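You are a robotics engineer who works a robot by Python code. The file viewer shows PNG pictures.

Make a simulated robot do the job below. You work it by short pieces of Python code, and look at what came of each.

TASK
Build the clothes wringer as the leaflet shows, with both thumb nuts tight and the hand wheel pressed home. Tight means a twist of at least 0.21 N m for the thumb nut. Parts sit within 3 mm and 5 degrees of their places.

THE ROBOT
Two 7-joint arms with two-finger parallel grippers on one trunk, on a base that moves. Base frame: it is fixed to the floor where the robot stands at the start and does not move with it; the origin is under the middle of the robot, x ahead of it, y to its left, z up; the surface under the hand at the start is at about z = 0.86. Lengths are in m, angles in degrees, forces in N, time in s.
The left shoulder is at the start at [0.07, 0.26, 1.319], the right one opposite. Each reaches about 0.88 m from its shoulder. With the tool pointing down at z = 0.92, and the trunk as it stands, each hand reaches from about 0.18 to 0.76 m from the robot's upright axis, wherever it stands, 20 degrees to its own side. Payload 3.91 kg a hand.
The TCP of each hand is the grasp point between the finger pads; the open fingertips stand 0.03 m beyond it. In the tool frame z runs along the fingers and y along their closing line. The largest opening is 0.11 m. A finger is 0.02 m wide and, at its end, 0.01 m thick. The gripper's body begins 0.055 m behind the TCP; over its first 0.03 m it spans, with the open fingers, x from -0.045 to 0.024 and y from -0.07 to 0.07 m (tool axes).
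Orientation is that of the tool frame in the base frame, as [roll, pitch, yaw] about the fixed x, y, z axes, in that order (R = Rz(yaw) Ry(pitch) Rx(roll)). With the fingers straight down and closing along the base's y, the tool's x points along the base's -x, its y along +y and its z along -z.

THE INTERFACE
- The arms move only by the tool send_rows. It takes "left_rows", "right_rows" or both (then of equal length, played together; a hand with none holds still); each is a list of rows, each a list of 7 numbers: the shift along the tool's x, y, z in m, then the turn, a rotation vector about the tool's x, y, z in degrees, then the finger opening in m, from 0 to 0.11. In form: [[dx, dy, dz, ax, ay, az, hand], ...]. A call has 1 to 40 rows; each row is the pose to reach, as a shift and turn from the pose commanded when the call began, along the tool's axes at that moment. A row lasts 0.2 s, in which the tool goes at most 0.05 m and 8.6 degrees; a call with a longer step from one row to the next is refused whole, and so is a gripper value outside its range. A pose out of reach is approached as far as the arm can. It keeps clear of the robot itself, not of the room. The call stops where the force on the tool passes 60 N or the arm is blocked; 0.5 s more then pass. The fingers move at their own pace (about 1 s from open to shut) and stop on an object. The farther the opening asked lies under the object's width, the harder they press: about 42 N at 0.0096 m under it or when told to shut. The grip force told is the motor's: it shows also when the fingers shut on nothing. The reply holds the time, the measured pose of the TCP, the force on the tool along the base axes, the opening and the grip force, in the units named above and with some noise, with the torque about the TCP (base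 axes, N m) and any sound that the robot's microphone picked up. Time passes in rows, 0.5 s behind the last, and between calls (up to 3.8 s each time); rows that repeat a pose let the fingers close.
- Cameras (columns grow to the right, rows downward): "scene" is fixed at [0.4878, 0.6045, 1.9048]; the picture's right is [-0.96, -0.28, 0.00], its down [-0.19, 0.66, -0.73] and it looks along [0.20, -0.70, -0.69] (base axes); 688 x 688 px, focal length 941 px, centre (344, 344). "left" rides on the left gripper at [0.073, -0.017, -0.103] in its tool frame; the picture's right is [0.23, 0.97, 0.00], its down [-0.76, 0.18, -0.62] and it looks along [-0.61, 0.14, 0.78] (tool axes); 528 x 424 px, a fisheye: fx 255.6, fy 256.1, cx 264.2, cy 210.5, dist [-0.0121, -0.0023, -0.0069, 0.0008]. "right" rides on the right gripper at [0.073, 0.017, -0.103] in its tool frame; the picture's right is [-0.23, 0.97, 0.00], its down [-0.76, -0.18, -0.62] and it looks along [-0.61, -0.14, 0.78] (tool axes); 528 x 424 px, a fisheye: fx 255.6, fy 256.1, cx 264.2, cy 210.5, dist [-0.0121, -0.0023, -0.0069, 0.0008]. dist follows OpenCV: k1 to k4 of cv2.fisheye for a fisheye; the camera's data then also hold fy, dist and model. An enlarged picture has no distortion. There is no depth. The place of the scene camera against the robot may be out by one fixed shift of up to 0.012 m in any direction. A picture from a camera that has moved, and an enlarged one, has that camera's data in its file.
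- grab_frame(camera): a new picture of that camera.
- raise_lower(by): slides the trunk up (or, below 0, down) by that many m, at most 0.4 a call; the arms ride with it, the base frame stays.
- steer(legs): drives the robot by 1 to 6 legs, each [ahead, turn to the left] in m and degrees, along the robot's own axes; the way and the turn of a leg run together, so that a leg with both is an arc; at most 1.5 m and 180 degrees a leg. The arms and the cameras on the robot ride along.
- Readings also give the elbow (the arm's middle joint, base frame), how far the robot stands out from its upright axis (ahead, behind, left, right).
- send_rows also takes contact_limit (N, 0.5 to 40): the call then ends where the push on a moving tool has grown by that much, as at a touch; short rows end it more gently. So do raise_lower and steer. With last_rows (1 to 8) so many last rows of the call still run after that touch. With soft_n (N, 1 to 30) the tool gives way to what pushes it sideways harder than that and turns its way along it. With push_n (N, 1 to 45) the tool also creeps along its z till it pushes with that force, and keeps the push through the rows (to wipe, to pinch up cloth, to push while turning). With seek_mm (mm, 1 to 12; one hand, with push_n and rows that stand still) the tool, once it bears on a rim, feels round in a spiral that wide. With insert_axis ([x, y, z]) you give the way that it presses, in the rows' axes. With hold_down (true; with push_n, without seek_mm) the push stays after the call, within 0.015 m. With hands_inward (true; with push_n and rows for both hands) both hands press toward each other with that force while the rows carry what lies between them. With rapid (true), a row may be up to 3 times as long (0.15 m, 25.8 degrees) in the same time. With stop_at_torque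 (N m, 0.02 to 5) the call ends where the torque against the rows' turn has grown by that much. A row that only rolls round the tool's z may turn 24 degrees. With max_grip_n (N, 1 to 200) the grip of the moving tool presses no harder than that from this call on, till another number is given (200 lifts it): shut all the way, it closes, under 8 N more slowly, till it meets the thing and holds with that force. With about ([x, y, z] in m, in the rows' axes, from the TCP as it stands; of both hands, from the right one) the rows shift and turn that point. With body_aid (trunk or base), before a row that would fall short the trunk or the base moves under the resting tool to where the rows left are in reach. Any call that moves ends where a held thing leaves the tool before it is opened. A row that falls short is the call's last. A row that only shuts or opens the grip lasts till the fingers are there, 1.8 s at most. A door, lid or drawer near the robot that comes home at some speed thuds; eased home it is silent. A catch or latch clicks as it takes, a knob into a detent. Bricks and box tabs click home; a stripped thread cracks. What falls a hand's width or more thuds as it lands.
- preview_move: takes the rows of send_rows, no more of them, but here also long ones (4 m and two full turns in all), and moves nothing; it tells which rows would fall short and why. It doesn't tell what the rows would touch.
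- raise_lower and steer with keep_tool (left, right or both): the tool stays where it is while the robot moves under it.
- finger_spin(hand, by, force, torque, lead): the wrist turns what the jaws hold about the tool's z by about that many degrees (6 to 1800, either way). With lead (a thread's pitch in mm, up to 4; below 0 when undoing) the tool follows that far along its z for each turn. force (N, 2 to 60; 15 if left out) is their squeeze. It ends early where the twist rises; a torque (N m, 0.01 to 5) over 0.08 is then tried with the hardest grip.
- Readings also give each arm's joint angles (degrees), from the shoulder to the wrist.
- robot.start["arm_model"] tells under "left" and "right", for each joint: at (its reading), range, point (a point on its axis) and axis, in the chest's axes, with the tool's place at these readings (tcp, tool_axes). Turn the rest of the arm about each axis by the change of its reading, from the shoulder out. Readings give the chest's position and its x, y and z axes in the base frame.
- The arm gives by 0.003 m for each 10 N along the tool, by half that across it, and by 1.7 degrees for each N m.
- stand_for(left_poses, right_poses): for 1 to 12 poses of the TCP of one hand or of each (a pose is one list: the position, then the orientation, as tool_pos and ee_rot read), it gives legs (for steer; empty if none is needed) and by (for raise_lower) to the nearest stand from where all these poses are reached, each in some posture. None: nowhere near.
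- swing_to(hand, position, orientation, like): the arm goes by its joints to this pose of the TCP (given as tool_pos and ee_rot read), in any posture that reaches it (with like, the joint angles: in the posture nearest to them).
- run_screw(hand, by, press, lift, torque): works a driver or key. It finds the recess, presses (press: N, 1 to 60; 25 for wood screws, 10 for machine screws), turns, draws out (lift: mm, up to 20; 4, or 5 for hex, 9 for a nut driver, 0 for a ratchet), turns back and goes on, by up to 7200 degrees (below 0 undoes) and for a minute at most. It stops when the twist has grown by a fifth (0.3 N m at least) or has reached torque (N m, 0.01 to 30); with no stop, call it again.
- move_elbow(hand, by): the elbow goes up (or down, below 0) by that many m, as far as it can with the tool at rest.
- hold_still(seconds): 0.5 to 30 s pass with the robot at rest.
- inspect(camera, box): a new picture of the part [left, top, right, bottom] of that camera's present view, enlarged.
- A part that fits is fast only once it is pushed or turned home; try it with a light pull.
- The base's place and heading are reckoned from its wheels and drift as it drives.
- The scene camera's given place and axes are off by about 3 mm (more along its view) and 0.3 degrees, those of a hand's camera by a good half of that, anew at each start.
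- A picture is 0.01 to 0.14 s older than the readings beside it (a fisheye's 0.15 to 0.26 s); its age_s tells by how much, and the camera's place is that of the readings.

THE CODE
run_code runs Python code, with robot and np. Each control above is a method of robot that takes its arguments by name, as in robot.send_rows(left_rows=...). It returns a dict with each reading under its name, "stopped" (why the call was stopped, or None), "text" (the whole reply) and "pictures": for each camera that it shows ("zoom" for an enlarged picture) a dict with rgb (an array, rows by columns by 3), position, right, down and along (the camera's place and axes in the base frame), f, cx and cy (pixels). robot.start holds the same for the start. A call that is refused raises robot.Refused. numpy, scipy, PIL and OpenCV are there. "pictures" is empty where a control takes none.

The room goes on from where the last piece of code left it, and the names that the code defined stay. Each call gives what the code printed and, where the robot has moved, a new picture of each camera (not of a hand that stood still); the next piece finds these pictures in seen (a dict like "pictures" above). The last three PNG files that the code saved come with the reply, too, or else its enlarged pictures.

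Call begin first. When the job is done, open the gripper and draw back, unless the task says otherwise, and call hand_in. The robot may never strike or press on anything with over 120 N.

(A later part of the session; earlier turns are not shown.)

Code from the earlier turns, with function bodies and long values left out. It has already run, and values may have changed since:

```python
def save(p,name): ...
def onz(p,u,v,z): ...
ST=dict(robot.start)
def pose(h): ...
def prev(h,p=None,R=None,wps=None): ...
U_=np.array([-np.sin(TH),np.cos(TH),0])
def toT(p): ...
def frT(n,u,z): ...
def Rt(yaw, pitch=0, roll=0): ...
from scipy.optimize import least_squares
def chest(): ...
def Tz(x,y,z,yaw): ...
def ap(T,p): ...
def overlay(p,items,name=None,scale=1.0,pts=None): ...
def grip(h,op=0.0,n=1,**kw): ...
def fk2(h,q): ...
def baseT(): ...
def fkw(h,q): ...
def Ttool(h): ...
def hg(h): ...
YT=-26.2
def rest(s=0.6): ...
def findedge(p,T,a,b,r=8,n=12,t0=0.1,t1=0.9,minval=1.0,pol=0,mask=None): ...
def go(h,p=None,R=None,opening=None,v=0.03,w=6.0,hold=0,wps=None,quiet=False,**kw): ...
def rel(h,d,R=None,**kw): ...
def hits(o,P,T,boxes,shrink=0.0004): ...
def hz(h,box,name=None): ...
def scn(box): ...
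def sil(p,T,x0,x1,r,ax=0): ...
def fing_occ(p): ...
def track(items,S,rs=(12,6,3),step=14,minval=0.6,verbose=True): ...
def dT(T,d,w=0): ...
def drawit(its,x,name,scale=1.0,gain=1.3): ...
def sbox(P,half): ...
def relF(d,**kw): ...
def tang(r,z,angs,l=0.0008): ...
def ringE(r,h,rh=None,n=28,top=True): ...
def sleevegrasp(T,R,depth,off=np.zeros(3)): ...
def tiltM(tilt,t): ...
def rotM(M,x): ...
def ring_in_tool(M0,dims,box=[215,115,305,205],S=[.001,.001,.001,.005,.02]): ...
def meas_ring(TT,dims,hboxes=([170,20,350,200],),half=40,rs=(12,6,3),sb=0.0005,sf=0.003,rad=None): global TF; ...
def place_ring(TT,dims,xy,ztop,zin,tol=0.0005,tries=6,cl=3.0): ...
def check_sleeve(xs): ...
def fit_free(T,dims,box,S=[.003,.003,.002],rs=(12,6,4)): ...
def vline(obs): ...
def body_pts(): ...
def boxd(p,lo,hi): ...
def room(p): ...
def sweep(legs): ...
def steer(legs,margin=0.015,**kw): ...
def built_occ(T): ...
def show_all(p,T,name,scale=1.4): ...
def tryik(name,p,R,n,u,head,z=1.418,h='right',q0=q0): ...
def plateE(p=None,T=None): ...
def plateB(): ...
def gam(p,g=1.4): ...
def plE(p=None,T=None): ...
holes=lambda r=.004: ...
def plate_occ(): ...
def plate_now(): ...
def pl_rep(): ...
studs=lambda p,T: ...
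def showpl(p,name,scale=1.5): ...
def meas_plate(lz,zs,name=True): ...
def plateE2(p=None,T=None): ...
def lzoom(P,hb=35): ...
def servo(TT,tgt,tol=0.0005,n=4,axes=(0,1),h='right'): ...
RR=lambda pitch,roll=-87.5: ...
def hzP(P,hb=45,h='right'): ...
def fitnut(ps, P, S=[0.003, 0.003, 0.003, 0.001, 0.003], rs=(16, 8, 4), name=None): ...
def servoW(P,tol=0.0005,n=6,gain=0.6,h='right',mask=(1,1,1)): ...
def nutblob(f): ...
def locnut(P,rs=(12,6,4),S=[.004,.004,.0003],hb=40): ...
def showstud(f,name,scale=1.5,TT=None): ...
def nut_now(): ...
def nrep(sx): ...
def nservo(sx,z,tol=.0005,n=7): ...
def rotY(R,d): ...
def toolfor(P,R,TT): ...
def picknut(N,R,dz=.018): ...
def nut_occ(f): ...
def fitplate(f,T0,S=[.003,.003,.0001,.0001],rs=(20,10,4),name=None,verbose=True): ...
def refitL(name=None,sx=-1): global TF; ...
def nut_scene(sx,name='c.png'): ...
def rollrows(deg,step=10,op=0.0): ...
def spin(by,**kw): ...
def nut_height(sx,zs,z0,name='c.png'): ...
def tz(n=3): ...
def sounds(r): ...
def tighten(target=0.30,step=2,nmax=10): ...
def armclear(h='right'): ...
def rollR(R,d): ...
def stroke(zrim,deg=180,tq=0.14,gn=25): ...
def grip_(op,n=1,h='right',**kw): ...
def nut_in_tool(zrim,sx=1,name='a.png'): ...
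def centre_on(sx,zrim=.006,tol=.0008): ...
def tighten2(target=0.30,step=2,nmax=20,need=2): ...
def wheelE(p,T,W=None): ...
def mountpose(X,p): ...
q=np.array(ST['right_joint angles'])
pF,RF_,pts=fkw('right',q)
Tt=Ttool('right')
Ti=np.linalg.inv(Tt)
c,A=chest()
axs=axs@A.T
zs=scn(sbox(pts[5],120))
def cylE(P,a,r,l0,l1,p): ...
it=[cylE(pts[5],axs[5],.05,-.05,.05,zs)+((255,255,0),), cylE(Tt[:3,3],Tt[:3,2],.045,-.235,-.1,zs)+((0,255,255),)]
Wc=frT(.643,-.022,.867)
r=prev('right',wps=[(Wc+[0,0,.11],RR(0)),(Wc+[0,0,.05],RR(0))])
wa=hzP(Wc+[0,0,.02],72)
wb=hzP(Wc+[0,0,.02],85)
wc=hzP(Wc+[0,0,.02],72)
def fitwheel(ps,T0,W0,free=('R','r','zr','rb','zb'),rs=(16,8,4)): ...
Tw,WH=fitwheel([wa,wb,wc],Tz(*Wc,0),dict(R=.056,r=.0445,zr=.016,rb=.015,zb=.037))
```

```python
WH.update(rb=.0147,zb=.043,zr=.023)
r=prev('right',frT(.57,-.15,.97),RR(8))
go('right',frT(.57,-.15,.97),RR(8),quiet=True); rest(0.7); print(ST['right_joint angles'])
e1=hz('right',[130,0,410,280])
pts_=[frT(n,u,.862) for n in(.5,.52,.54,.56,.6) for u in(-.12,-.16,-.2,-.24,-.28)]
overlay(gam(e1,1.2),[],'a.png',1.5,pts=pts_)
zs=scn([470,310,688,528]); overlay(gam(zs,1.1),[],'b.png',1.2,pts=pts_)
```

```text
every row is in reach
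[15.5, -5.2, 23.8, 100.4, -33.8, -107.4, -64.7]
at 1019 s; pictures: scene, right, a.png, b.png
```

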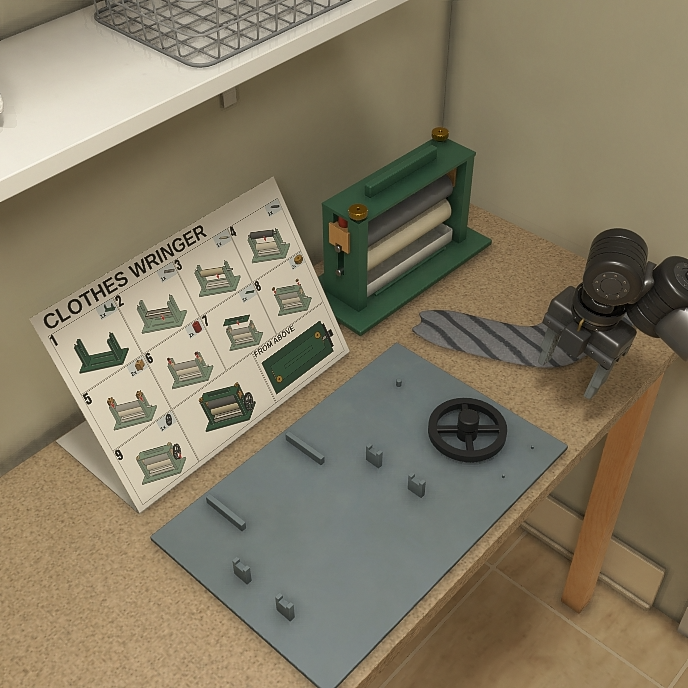

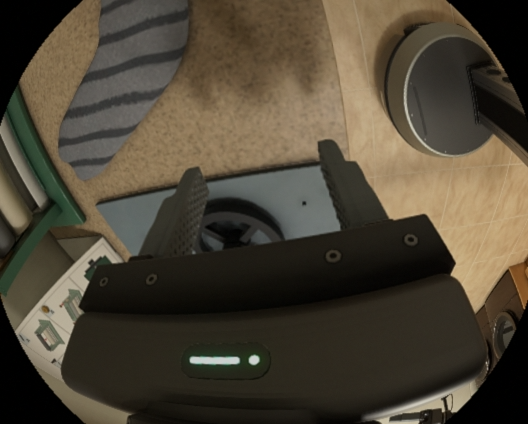

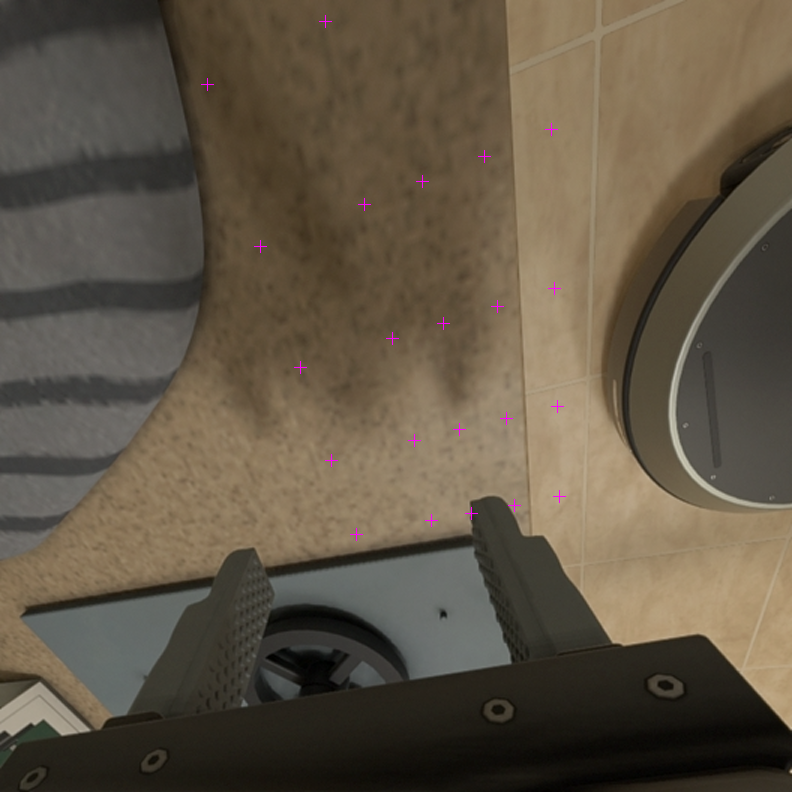

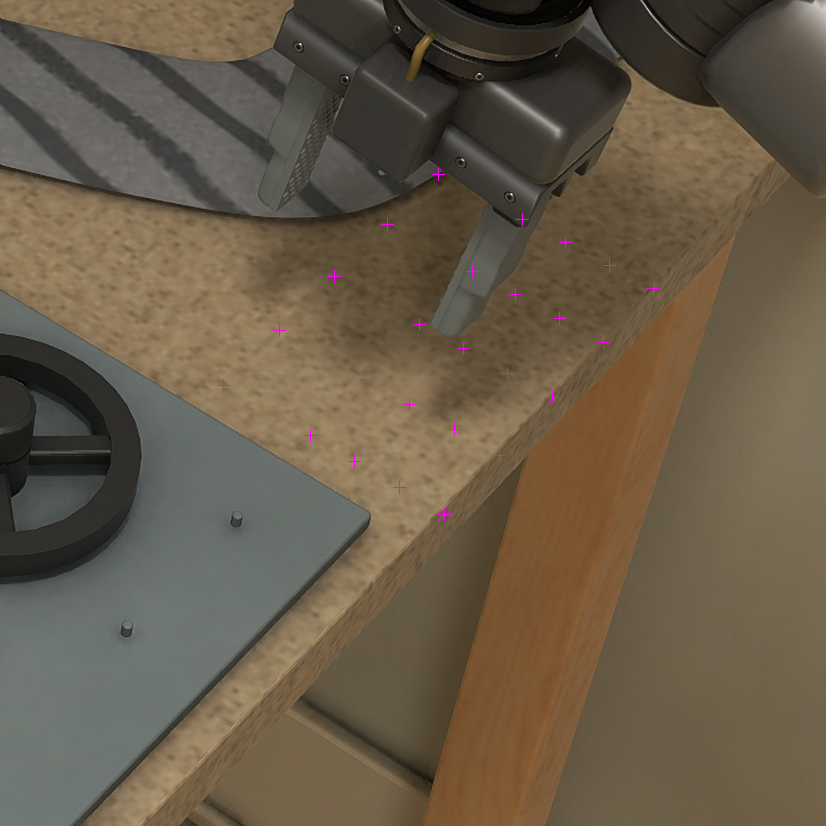

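```python
Wc=Tw[:3,3].copy()
go('right',Wc+[0,0,.095],RR(0),opening=0.046,quiet=True); rest(0.6)
wd=hzP(Wc+[0,0,.02],80); Tw,_=fitwheel([wd],Tw,WH,free=()); Wc=Tw[:3,3].copy()
go('right',Wc+[0,0,.058],RR(0),v=0.012,contact_limit=4,quiet=True); rest(0.5)
servoW(Wc+[0,0,.058],tol=.001,n=3)
grip('right',0.0,2,max_grip_n=30); rest(0.5)
TTw=np.linalg.inv(Ttool('right'))@Tw; print(TTw[:3,3])
rel('right',[0,0,.03],v=0.005,contact_limit=12); rest(0.6); print(ST['right_force'])
zs=scn(sbox(Wc+[0,0,.04],60)); save(gam(zs,1.6),'b.png')
```

```text
[ 0.6472 -0.0264  0.867 ] {'R': np.float64(0.0549), 'r': np.float64(0.0438), 'zr': 0.023, 'rb': 0.0147, 'zb': 0.043} 86 85
servo 0 [-0.7 -0.3  0.5]
right t 1024.5 pos [0.57, -0.3093, 0.9242] rot [179.8, -0.1, -118.7] F [0.0, 1.2, -0.4] T [-0.03, -0.01, -0.03] op 0.0288 gf 27.9 stop None
   >> right joints allow a turn about the tool's z of: [360.0, -250.0] | stops so far: 1, the hardest at 63 N
[0.0004 0.0005 0.0572]
right t 1026.7 pos [0.5694, -0.3103, 0.9561] rot [179.7, -0.1, -118.6] F [0.2, 0.0, -1.0] T [-0.02, -0.02, 0.0] op 0.0288 gf 28.1 stop None
   >> right joints allow a turn about the tool's z of: [40.0, -170.0] | stops so far: 1, the hardest at 63 N
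[0.1, -1.3, -1.2]
at 1027 s; pictures: scene, right, b.png
```

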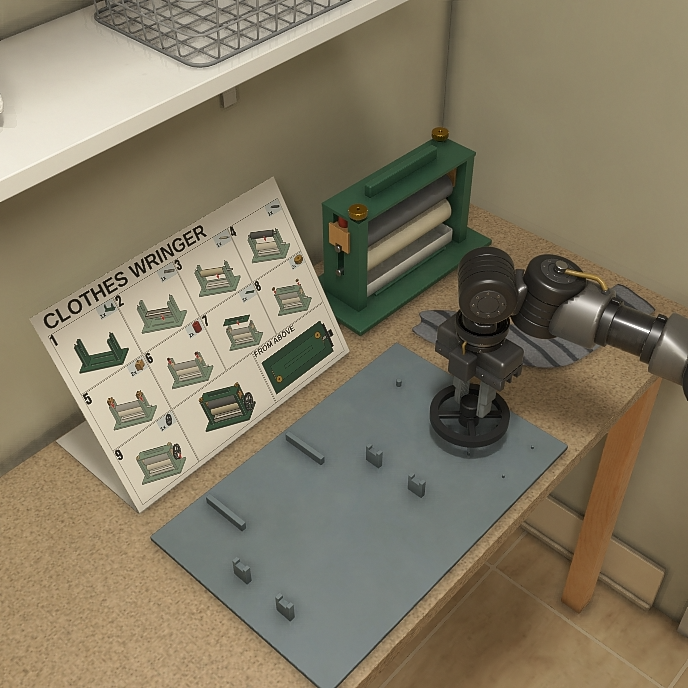

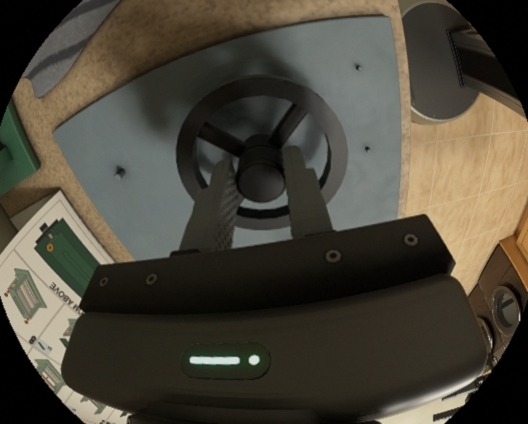

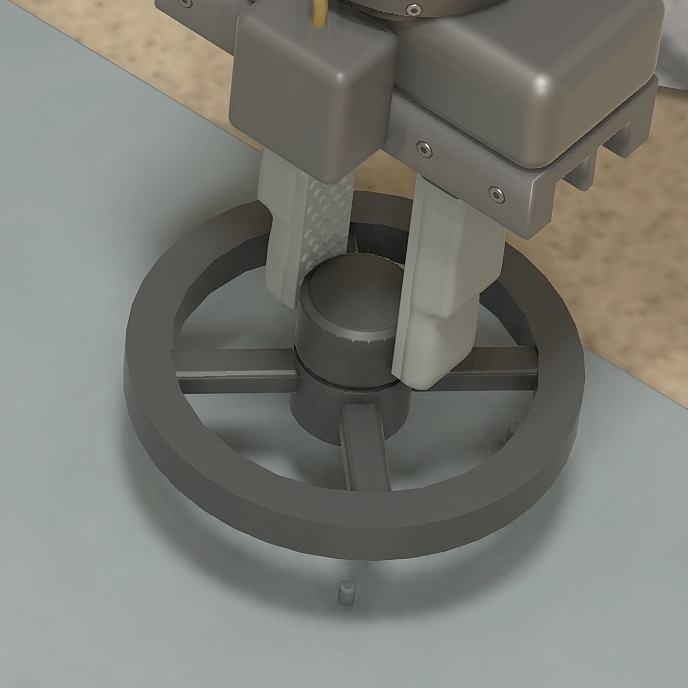

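```python
Wp=frT(.549,-.18,.862)
r=prev('right',wps=[(Wp+[0,0,.09],RR(0)),(Wp+[0,0,.052],RR(0))])
if 'every' in r['text']:
    go('right',Wp+[0,0,.09],RR(0),v=0.02,quiet=True)
    go('right',Wp+[0,0,.066],RR(0),v=0.01,quiet=True); rest(0.5)
    r=rel('right',[0,0,-.016],v=0.001,contact_limit=2.5); rest(0.5)
    Tw=Ttool('right')@TTw; print(toT(Tw[:3,3]),Tw[:3,2],ST['right_force'])
    zs=scn(sbox(Wp+[0,0,.04],60)); save(gam(zs,1.6),'b.png')
```

```text
every row is in reach
right t 1034.8 pos [0.4144, -0.4052, 0.9161] rot [179.9, -0.1, -118.7] F [0.2, -0.5, -0.4] T [-0.01, -0.04, -0.05] op 0.0288 gf 27.8 stop stopped in row 14 (right hand): the force on the tool changed by as much as was asked; the commanded pose now lies on the row's line, as far along as the tool got
   >> right joints allow a turn about the tool's z of: [40.0, -130.0] | stops so far: 1, the hardest at 63 N | stopped in row 14 (right hand): the force on the tool changed by as much as was asked; the commanded pose now lies on the row's line, as far along as the tool got
[ 0.55   -0.1811  0.8589] [-0.0015  0.0008  1.    ] [-0.2, -0.4, -0.4]
at 1035 s; pictures: scene, right, b.png
```

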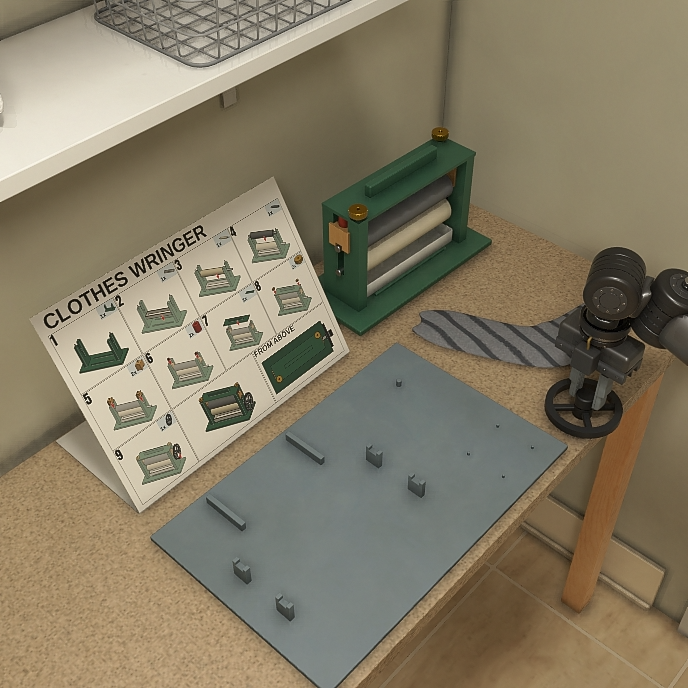

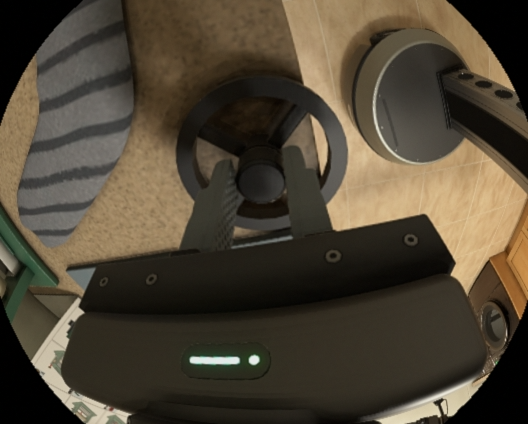

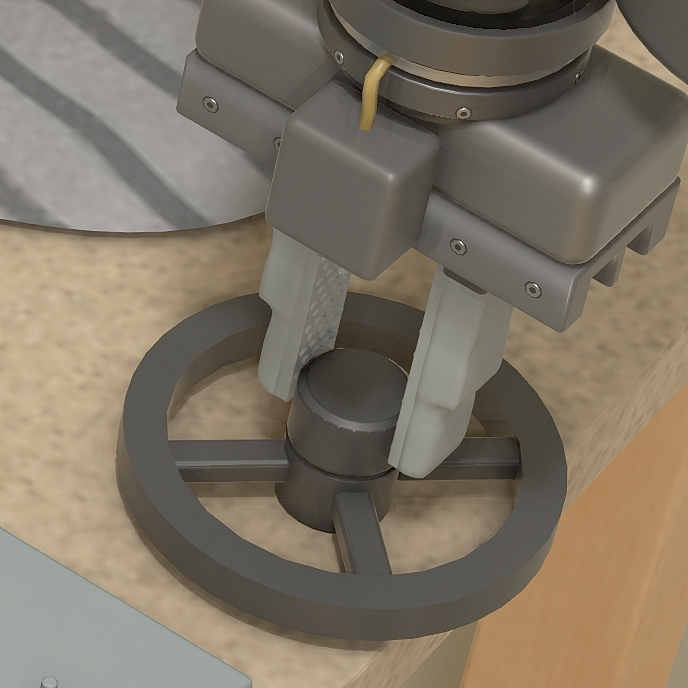

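```python
grip('right',0.05,1)
rel('right',[0,0,.045],v=0.012,quiet=True); rest(0.6)
WH.update(zr=.021,zb=.041); Tw=Tz(*Tw[:2,3],.861,0)
wd=hzP(Tw[:3,3]+[0,0,.02],85); Tw,_=fitwheel([wd],Tw,WH,free=())
overlay(gam(wd,1.8),[(Tw,wheelE(wd,Tw),(255,255,0))],'a.png',scale=1.4)
print(ST['right_joint angles'],baseT())
for n,hd in((-.12,-12.5),(-.16,-12.5),(-.1,-25),(-.14,-25)):
    for dn in(-.10,-.012):
        tryik('edge',frT(.55+dn,-.18,.896),Rt(YT,90),n,.05 if hd<-20 else .02,hd,q0=np.array([30,10,0,70,0,0,0.]))
```

```text
right t 1035.8 pos [0.4144, -0.4051, 0.916] rot [179.9, -0.1, -118.7] F [0.1, -0.1, 0.7] T [-0.02, -0.02, 0.01] op 0.0498 gf 0.0 stop None
   >> right joints allow a turn about the tool's z of: [40.0, -130.0] | stops so far: 1, the hardest at 63 N
[ 0.5495 -0.1795  0.861 ] {'R': np.float64(0.0549), 'r': np.float64(0.0438), 'zr': 0.021, 'rb': 0.0147, 'zb': 0.041} 90 86
[17.1, -5.5, 30.2, 98.5, -33.3, -114.5, -70.8] (array([0.0059, 0.0504]), -12.5)
edge (-0.12, 0.02, -12.5, 1.418) [-8. -1.  4. 76. 11. 22.  3.] e 0.0 elb [-0.01 -0.21  1.04] clr [ 0.24  0.73  0.69 -0.02]
edge (-0.12, 0.02, -12.5, 1.418) [ 6.  1.  5. 61.  9. 23.  4.] e 0.0 elb [ 0.08 -0.21  1.04] clr [ 0.24  0.64  0.63 -0.02]
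edge (-0.16, 0.02, -12.5, 1.418) [-2. -0.  4. 70. 10. 21.  3.] e 0.0001 elb [-0.01 -0.21  1.04] clr [ 0.24  0.73  0.69 -0.02]
edge (-0.16, 0.02, -12.5, 1.418) [13.  2.  6. 52.  9. 25.  4.] e 0.0 elb [ 0.08 -0.2   1.06] clr [ 0.24  0.64  0.63 -0.02]
edge (-0.1, 0.05, -25, 1.418) [-3. -1. -3. 72.  4. 22.  0.] e 0.0001 elb [-0.02 -0.2   1.04] clr [ 0.25  0.73  0.69 -0.02]
edge (-0.1, 0.05, -25, 1.418) [11. -2. -2. 54.  4. 25.  1.] e 0.0 elb [ 0.08 -0.19  1.05] clr [ 0.25  0.64  0.63 -0.02]
edge (-0.14, 0.05, -25, 1.418) [ 3. -1. -3. 65.  4. 22.  0.] e 0.0 elb [-0.01 -0.2   1.04] clr [ 0.25  0.73  0.69 -0.02]
edge (-0.14, 0.05, -25, 1.418) [20. -2. -2. 41.  4. 29.  1.] e 0.0 elb [ 0.09 -0.19  1.07] clr [ 0.25  0.64  0.63 -0.02]
at 1038 s; pictures: scene, right, a.png
```

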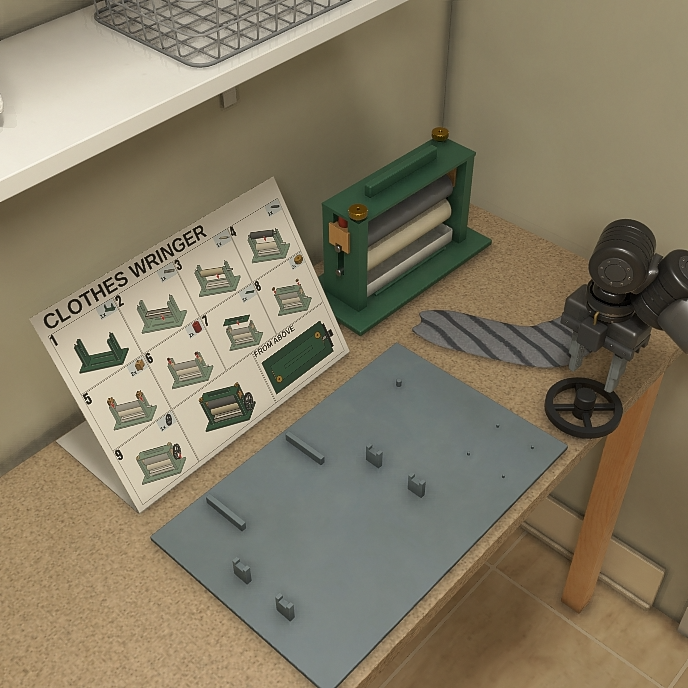

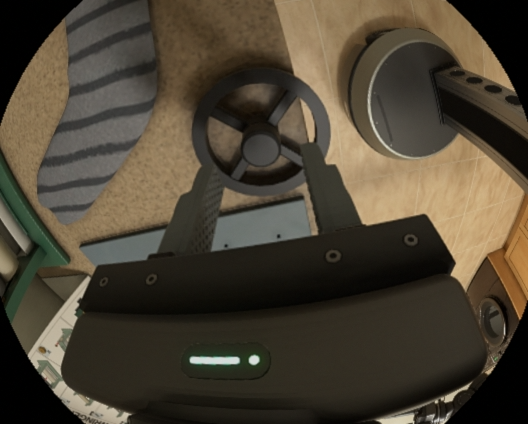

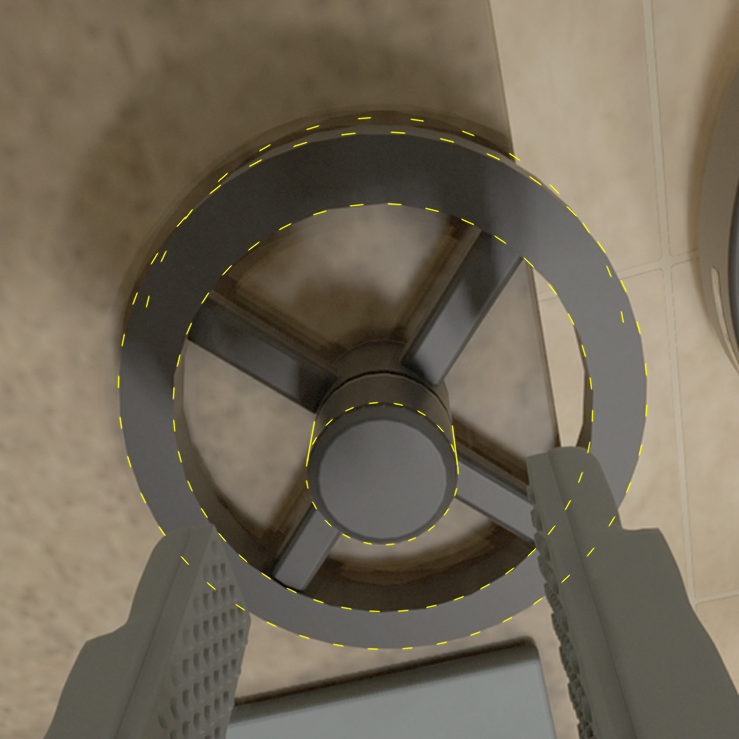

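```python
g_=hg('right')
zb_=hz('right',[400,150,528,340]); 
pts_=[frT(n,u,0) for n in(-.3,-.45,-.6,-.8) for u in(-.3,-.1,.1,.3,.5)]
overlay(gam(zb_,1.2),[],'a.png',1.4,pts=pts_); overlay(gam(g_,1.2),[],'b.png',1.8,pts=pts_)
print(toT(onz(g_,497,288,0)),toT(onz(g_,478,310,0)))
```

```text
[-1.8392  2.6353  0.    ] [-1.7285  3.1614  0.    ]
at 1038 s; pictures: a.png, b.png
```

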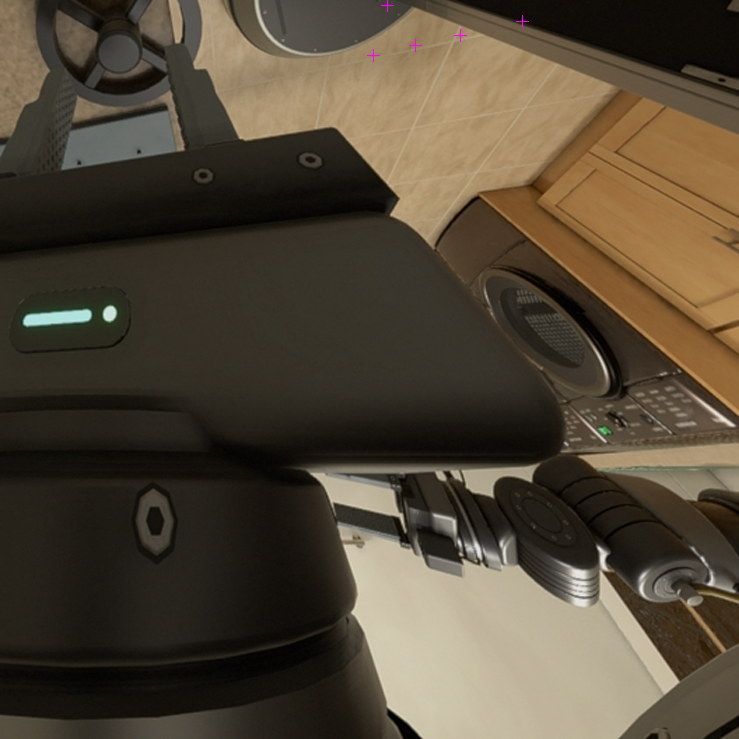

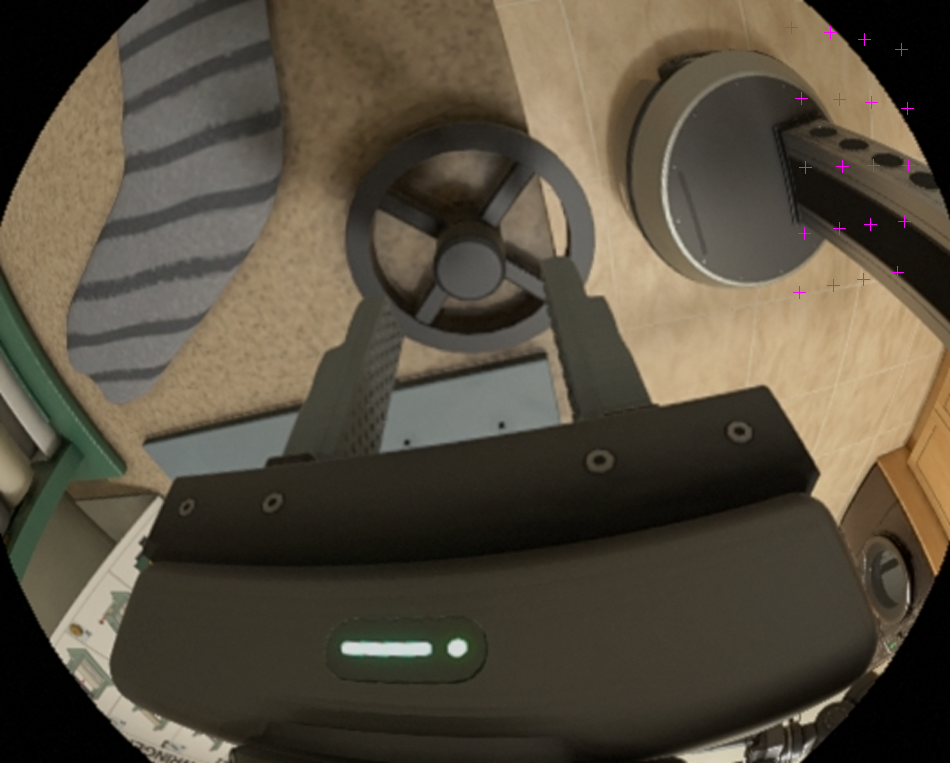

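```python
steer([[0,-12.5],[-.11,0]],margin=0.005)
print(toT(pose('right')[0]))
Wn,Wu,_=toT(Tw[:3,3]); RH=Rt(YT,90)
W=[(frT(.40,-.24,.95),Rt(YT,40,-60)),(frT(.42,Wu,.90),RH)]
r=prev('right',wps=W+[(frT(Wn-.012,Wu,.895),RH),(frT(Wn-.012,Wu,1.0),RH)])
if 'every' in r['text']:
    go('right',wps=W,v=0.02,w=6); rest(0.7); print(ST['right_joint angles'],toT(ST['right_elbow']))
    ws=hzP(Tw[:3,3]+[0,0,.02],80); overlay(gam(ws,1.6),[(Tw,wheelE(ws,Tw),(255,255,0))],'a.png',scale=1.5)
```

```text
sweep {'frame': 0.298, 'rwall': 0.147, 'bwall': 0.467, 'shelf': 0.354, 'table': 0.058, 'parts': 0.066, 'leaflet': 0.323}
(array([-0.103 ,  0.0469]), -25.2) None [0.534, 0.284, 0.561, 0.446]
[ 0.3754 -0.2951  0.9618]
every row is in reach
right t 1045.5 pos [0.2975, -0.3461, 0.8984] rot [76.3, 90.0, 50.2] F [0.1, 0.6, -0.7] T [0.0, -0.03, 0.02] op 0.0498 gf 0.1 stop None
   >> right joints allow a turn about the tool's z of: [0.0, -220.0] | stops so far: 1, the hardest at 63 N
[-5.9, -10.5, 15.7, 74.7, -16.6, 20.7, -14.7] [-0.0401 -0.1464  1.0484]
at 1046 s; pictures: scene, right, left, a.png
```

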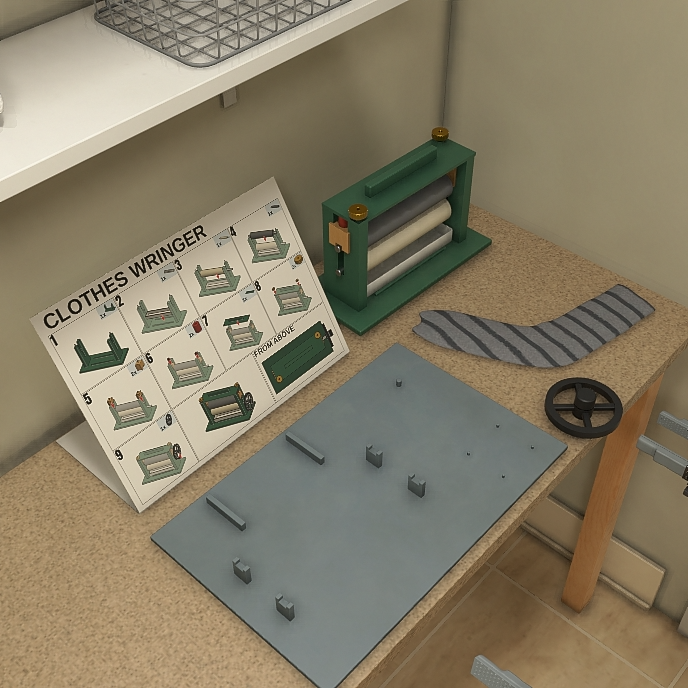

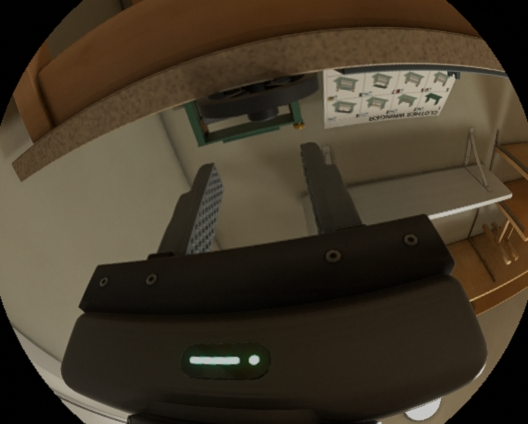

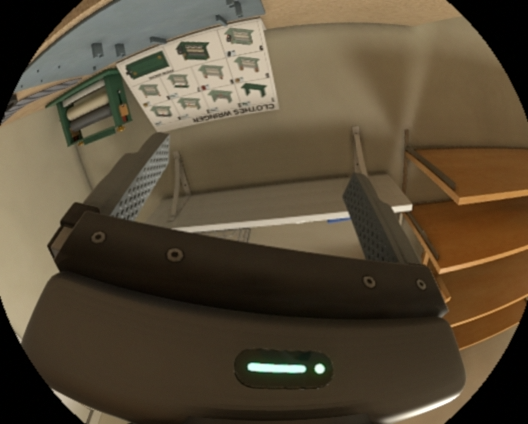

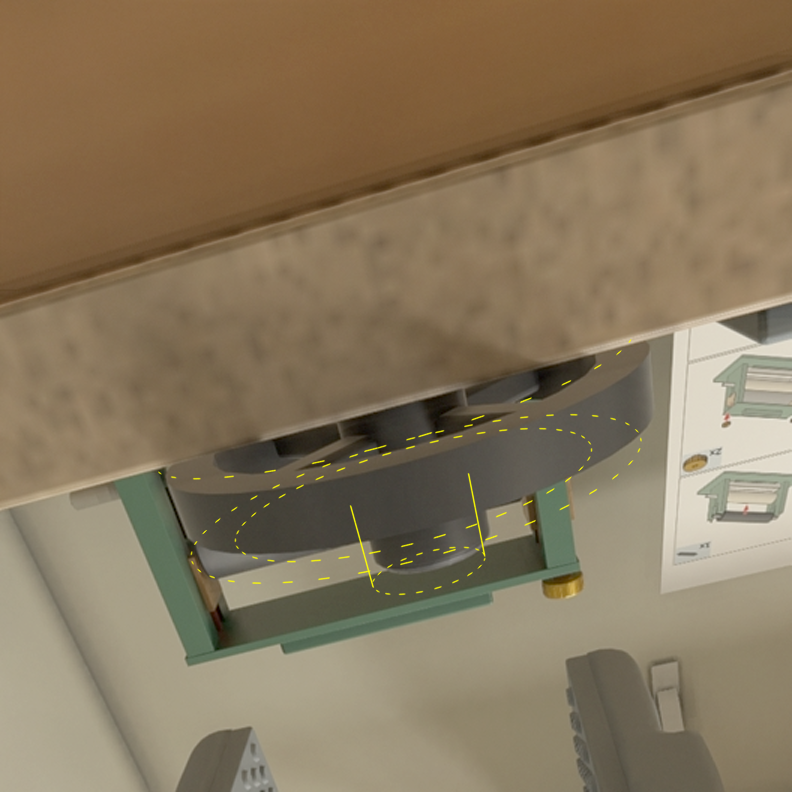

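```python
def circE(r,z,n=60): 
    A=np.linspace(0,2*np.pi,n+1); return [((r*np.cos(a),r*np.sin(a),z),(r*np.cos(b),r*np.sin(b),z)) for a,b in zip(A,A[1:])]
go('right',frT(.43,Wu,.955),RH,quiet=True); rest(0.7)
ws2=hzP(Tw[:3,3]+[0,0,.02],75)
for p,nm in((ws,'a.png'),(ws2,'b.png')):
    overlay(gam(p,1.6),[(Tw,circE(.055,.0165)+circE(.055,.0045),(255,255,0)),(Tw,circE(.015,.036)+circE(.015,0),(0,255,255)),(np.eye(4),[(tuple(frT(.512,-.3,.861)),tuple(frT(.512,-.05,.861)))],(255,0,0))],nm,scale=1.6)
print(toT(ws2['position']),toT(ws['position']))
```

```text
[ 0.3276 -0.1602  0.8821] [ 0.3151 -0.16    0.8264]
at 1048 s; pictures: scene, right, a.png, b.png
```

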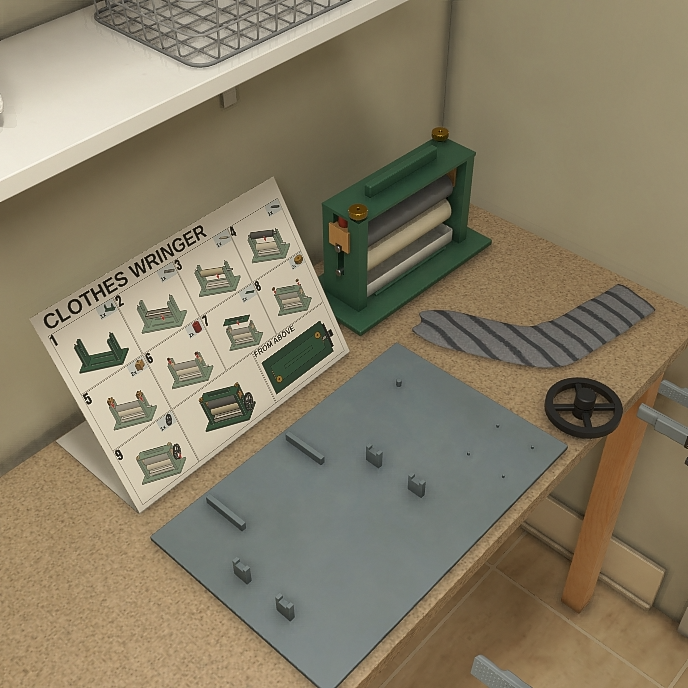

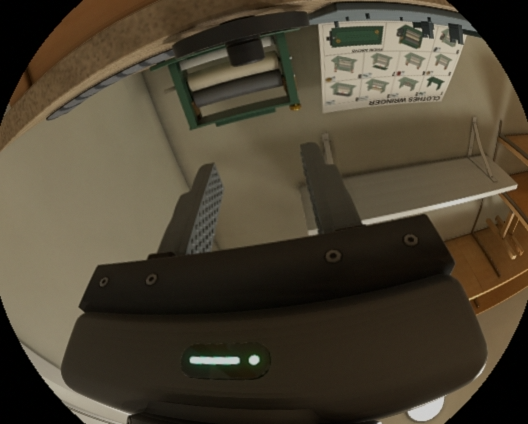

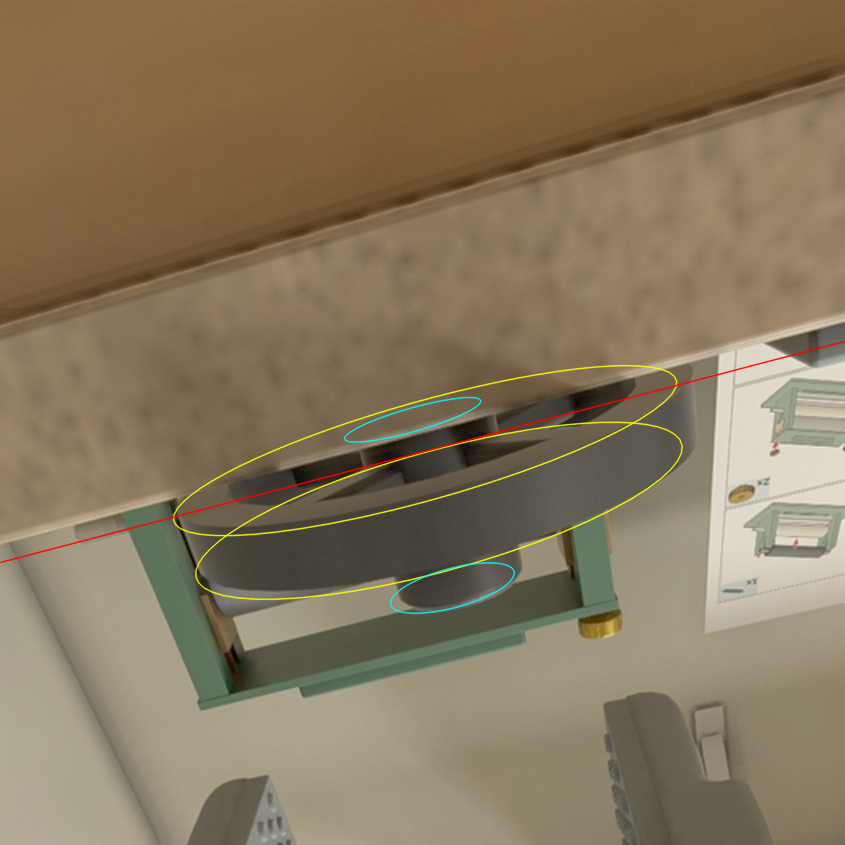

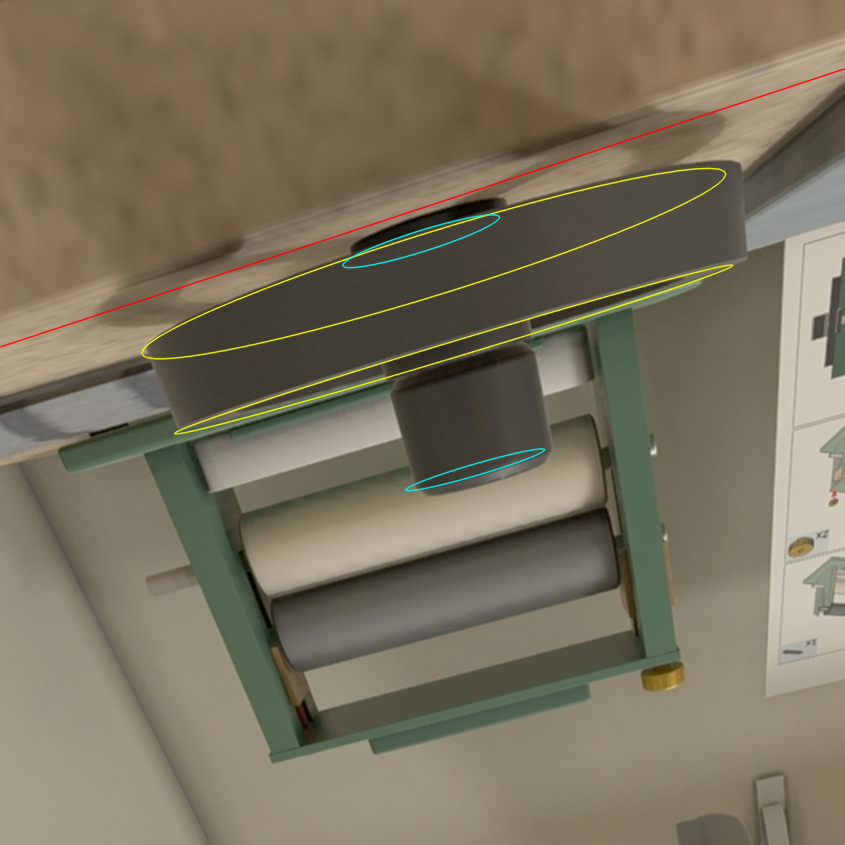

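```python
WH=dict(R=.055,r=.0438,z0=.007,zr=.019,rb=.015,zb=.041)
def wheelS(p,T):
    o=ap(np.linalg.inv(T),p['position']); a0=np.arctan2(o[1],o[0]); A=a0+np.linspace(-1.25,1.25,22)
    return tang(WH['R'],WH['zr'],A,.0012)+tang(WH['R'],WH['z0'],A,.0012)+sil(p,T,WH['z0'],WH['zr'],WH['R'],ax=2)+sil(p,T,.026,.038,WH['rb'],ax=2)
T0=dT(Tw,[0,0,-.0025])
its=[dict(p=p,T=lambda x:dT(T0,x),E=wheelS,minlen=2) for p in(ws,ws2)]
x=track(its,[.003,.003,.002],rs=(10,5,3)); Tw=dT(T0,x); print(toT(Tw[:3,3])); drawit([its[1]],x,'a.png',1.4,1.6)
Wn,Wu,Wz=toT(Tw[:3,3]); zg=Wz+.0335
go('right',frT(.45,Wu,zg),RH,v=0.015,opening=0.05,quiet=True); rest(0.6); servoW(frT(.45,Wu,zg),tol=.001,n=3)
ws3=hzP(Tw[:3,3]+[0,0,.02],90); overlay(gam(ws3,1.6),[(Tw,wheelS(ws3,Tw),(255,255,0))],'b.png',scale=1.4)
```

```text
x [ 2.3  1.4 -0.6] sd [0.2 0.2 0.1] [(43, 40), (35, 34)]
[ 0.5509 -0.1772  0.8579]
servo 0 [ 0.6  0.6 -0.4]
at 1050 s; pictures: scene, right, a.png, b.png
```

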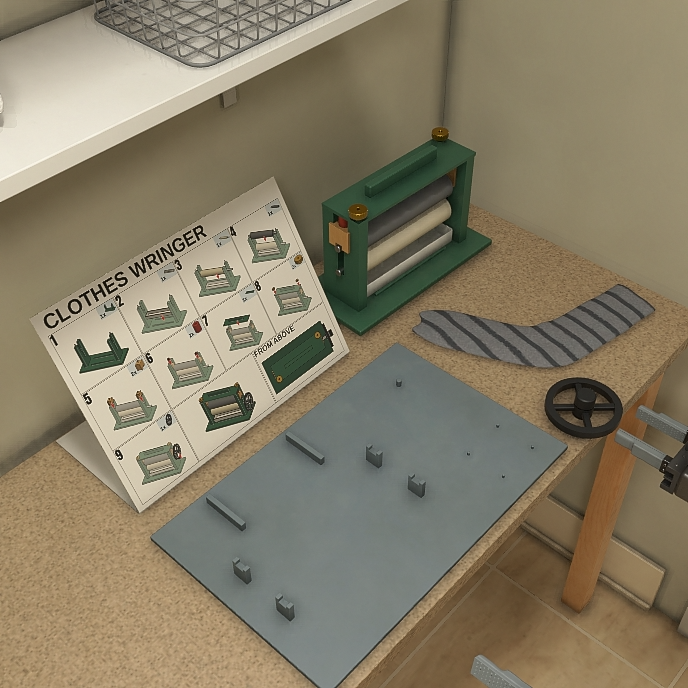

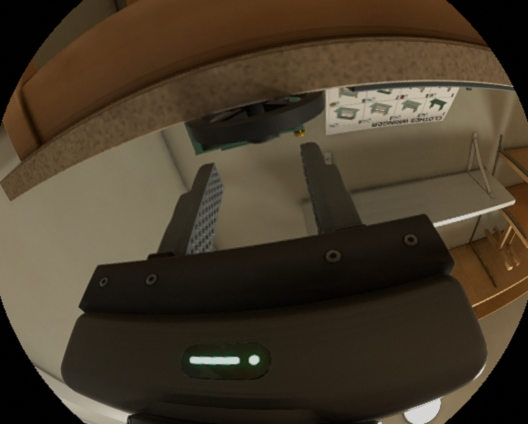

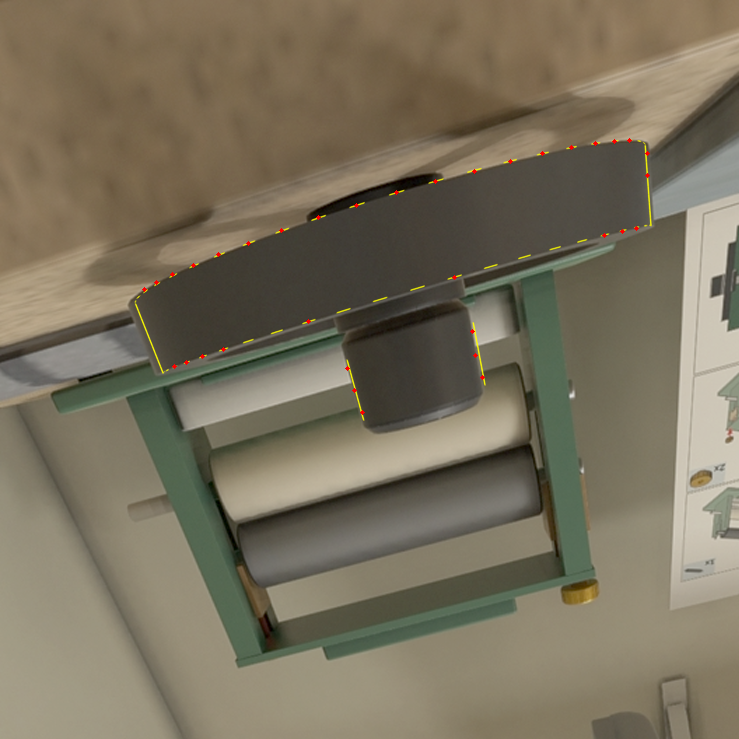

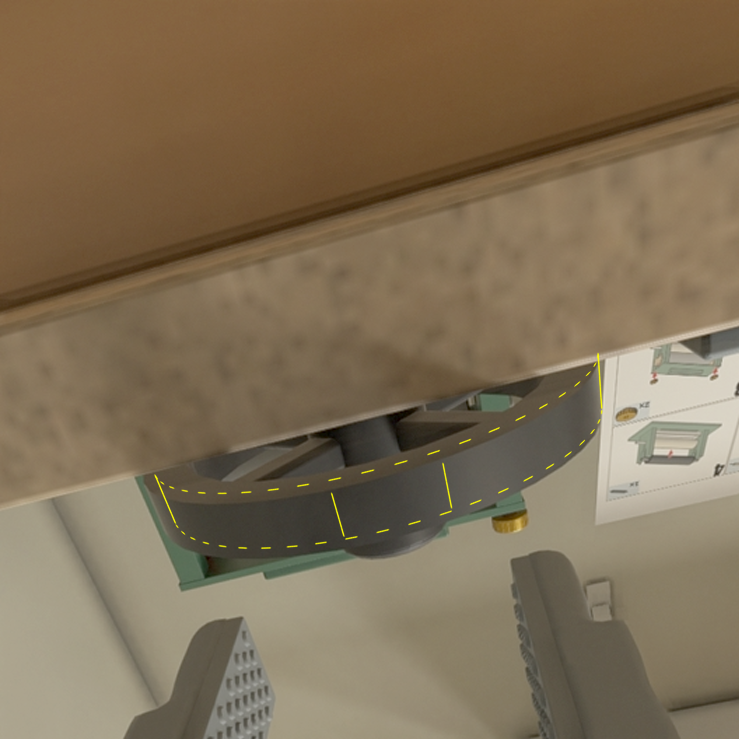

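```python
go('right',frT(.49,Wu,zg+.002),RH,v=0.008,quiet=True); rest(0.5)
z1=scn(sbox(Tw[:3,3]+[0,0,.03],60)); print(toT(pose('right')[0]))
go('right',frT(Wn-.014,Wu,zg+.0015),RH,v=0.006,contact_limit=3,quiet=True); rest(0.6); print(toT(pose('right')[0]),ST['right_force'])
z2=scn(sbox(Tw[:3,3]+[0,0,.03],60)); save(gam(z1,1.6),'a.png'); save(gam(z2,1.6),'b.png')
ws4=hz('right',[150,70,370,290]); overlay(gam(ws4,1.6),[(Tw,wheelS(ws4,Tw),(255,255,0))],'c.png',scale=1.4)
```

```text
[ 0.4909 -0.1783  0.8938]
[ 0.5365 -0.1788  0.8929] [-1.6, 1.1, -0.4]
at 1055 s; pictures: scene, right, a.png, b.png, c.png
```

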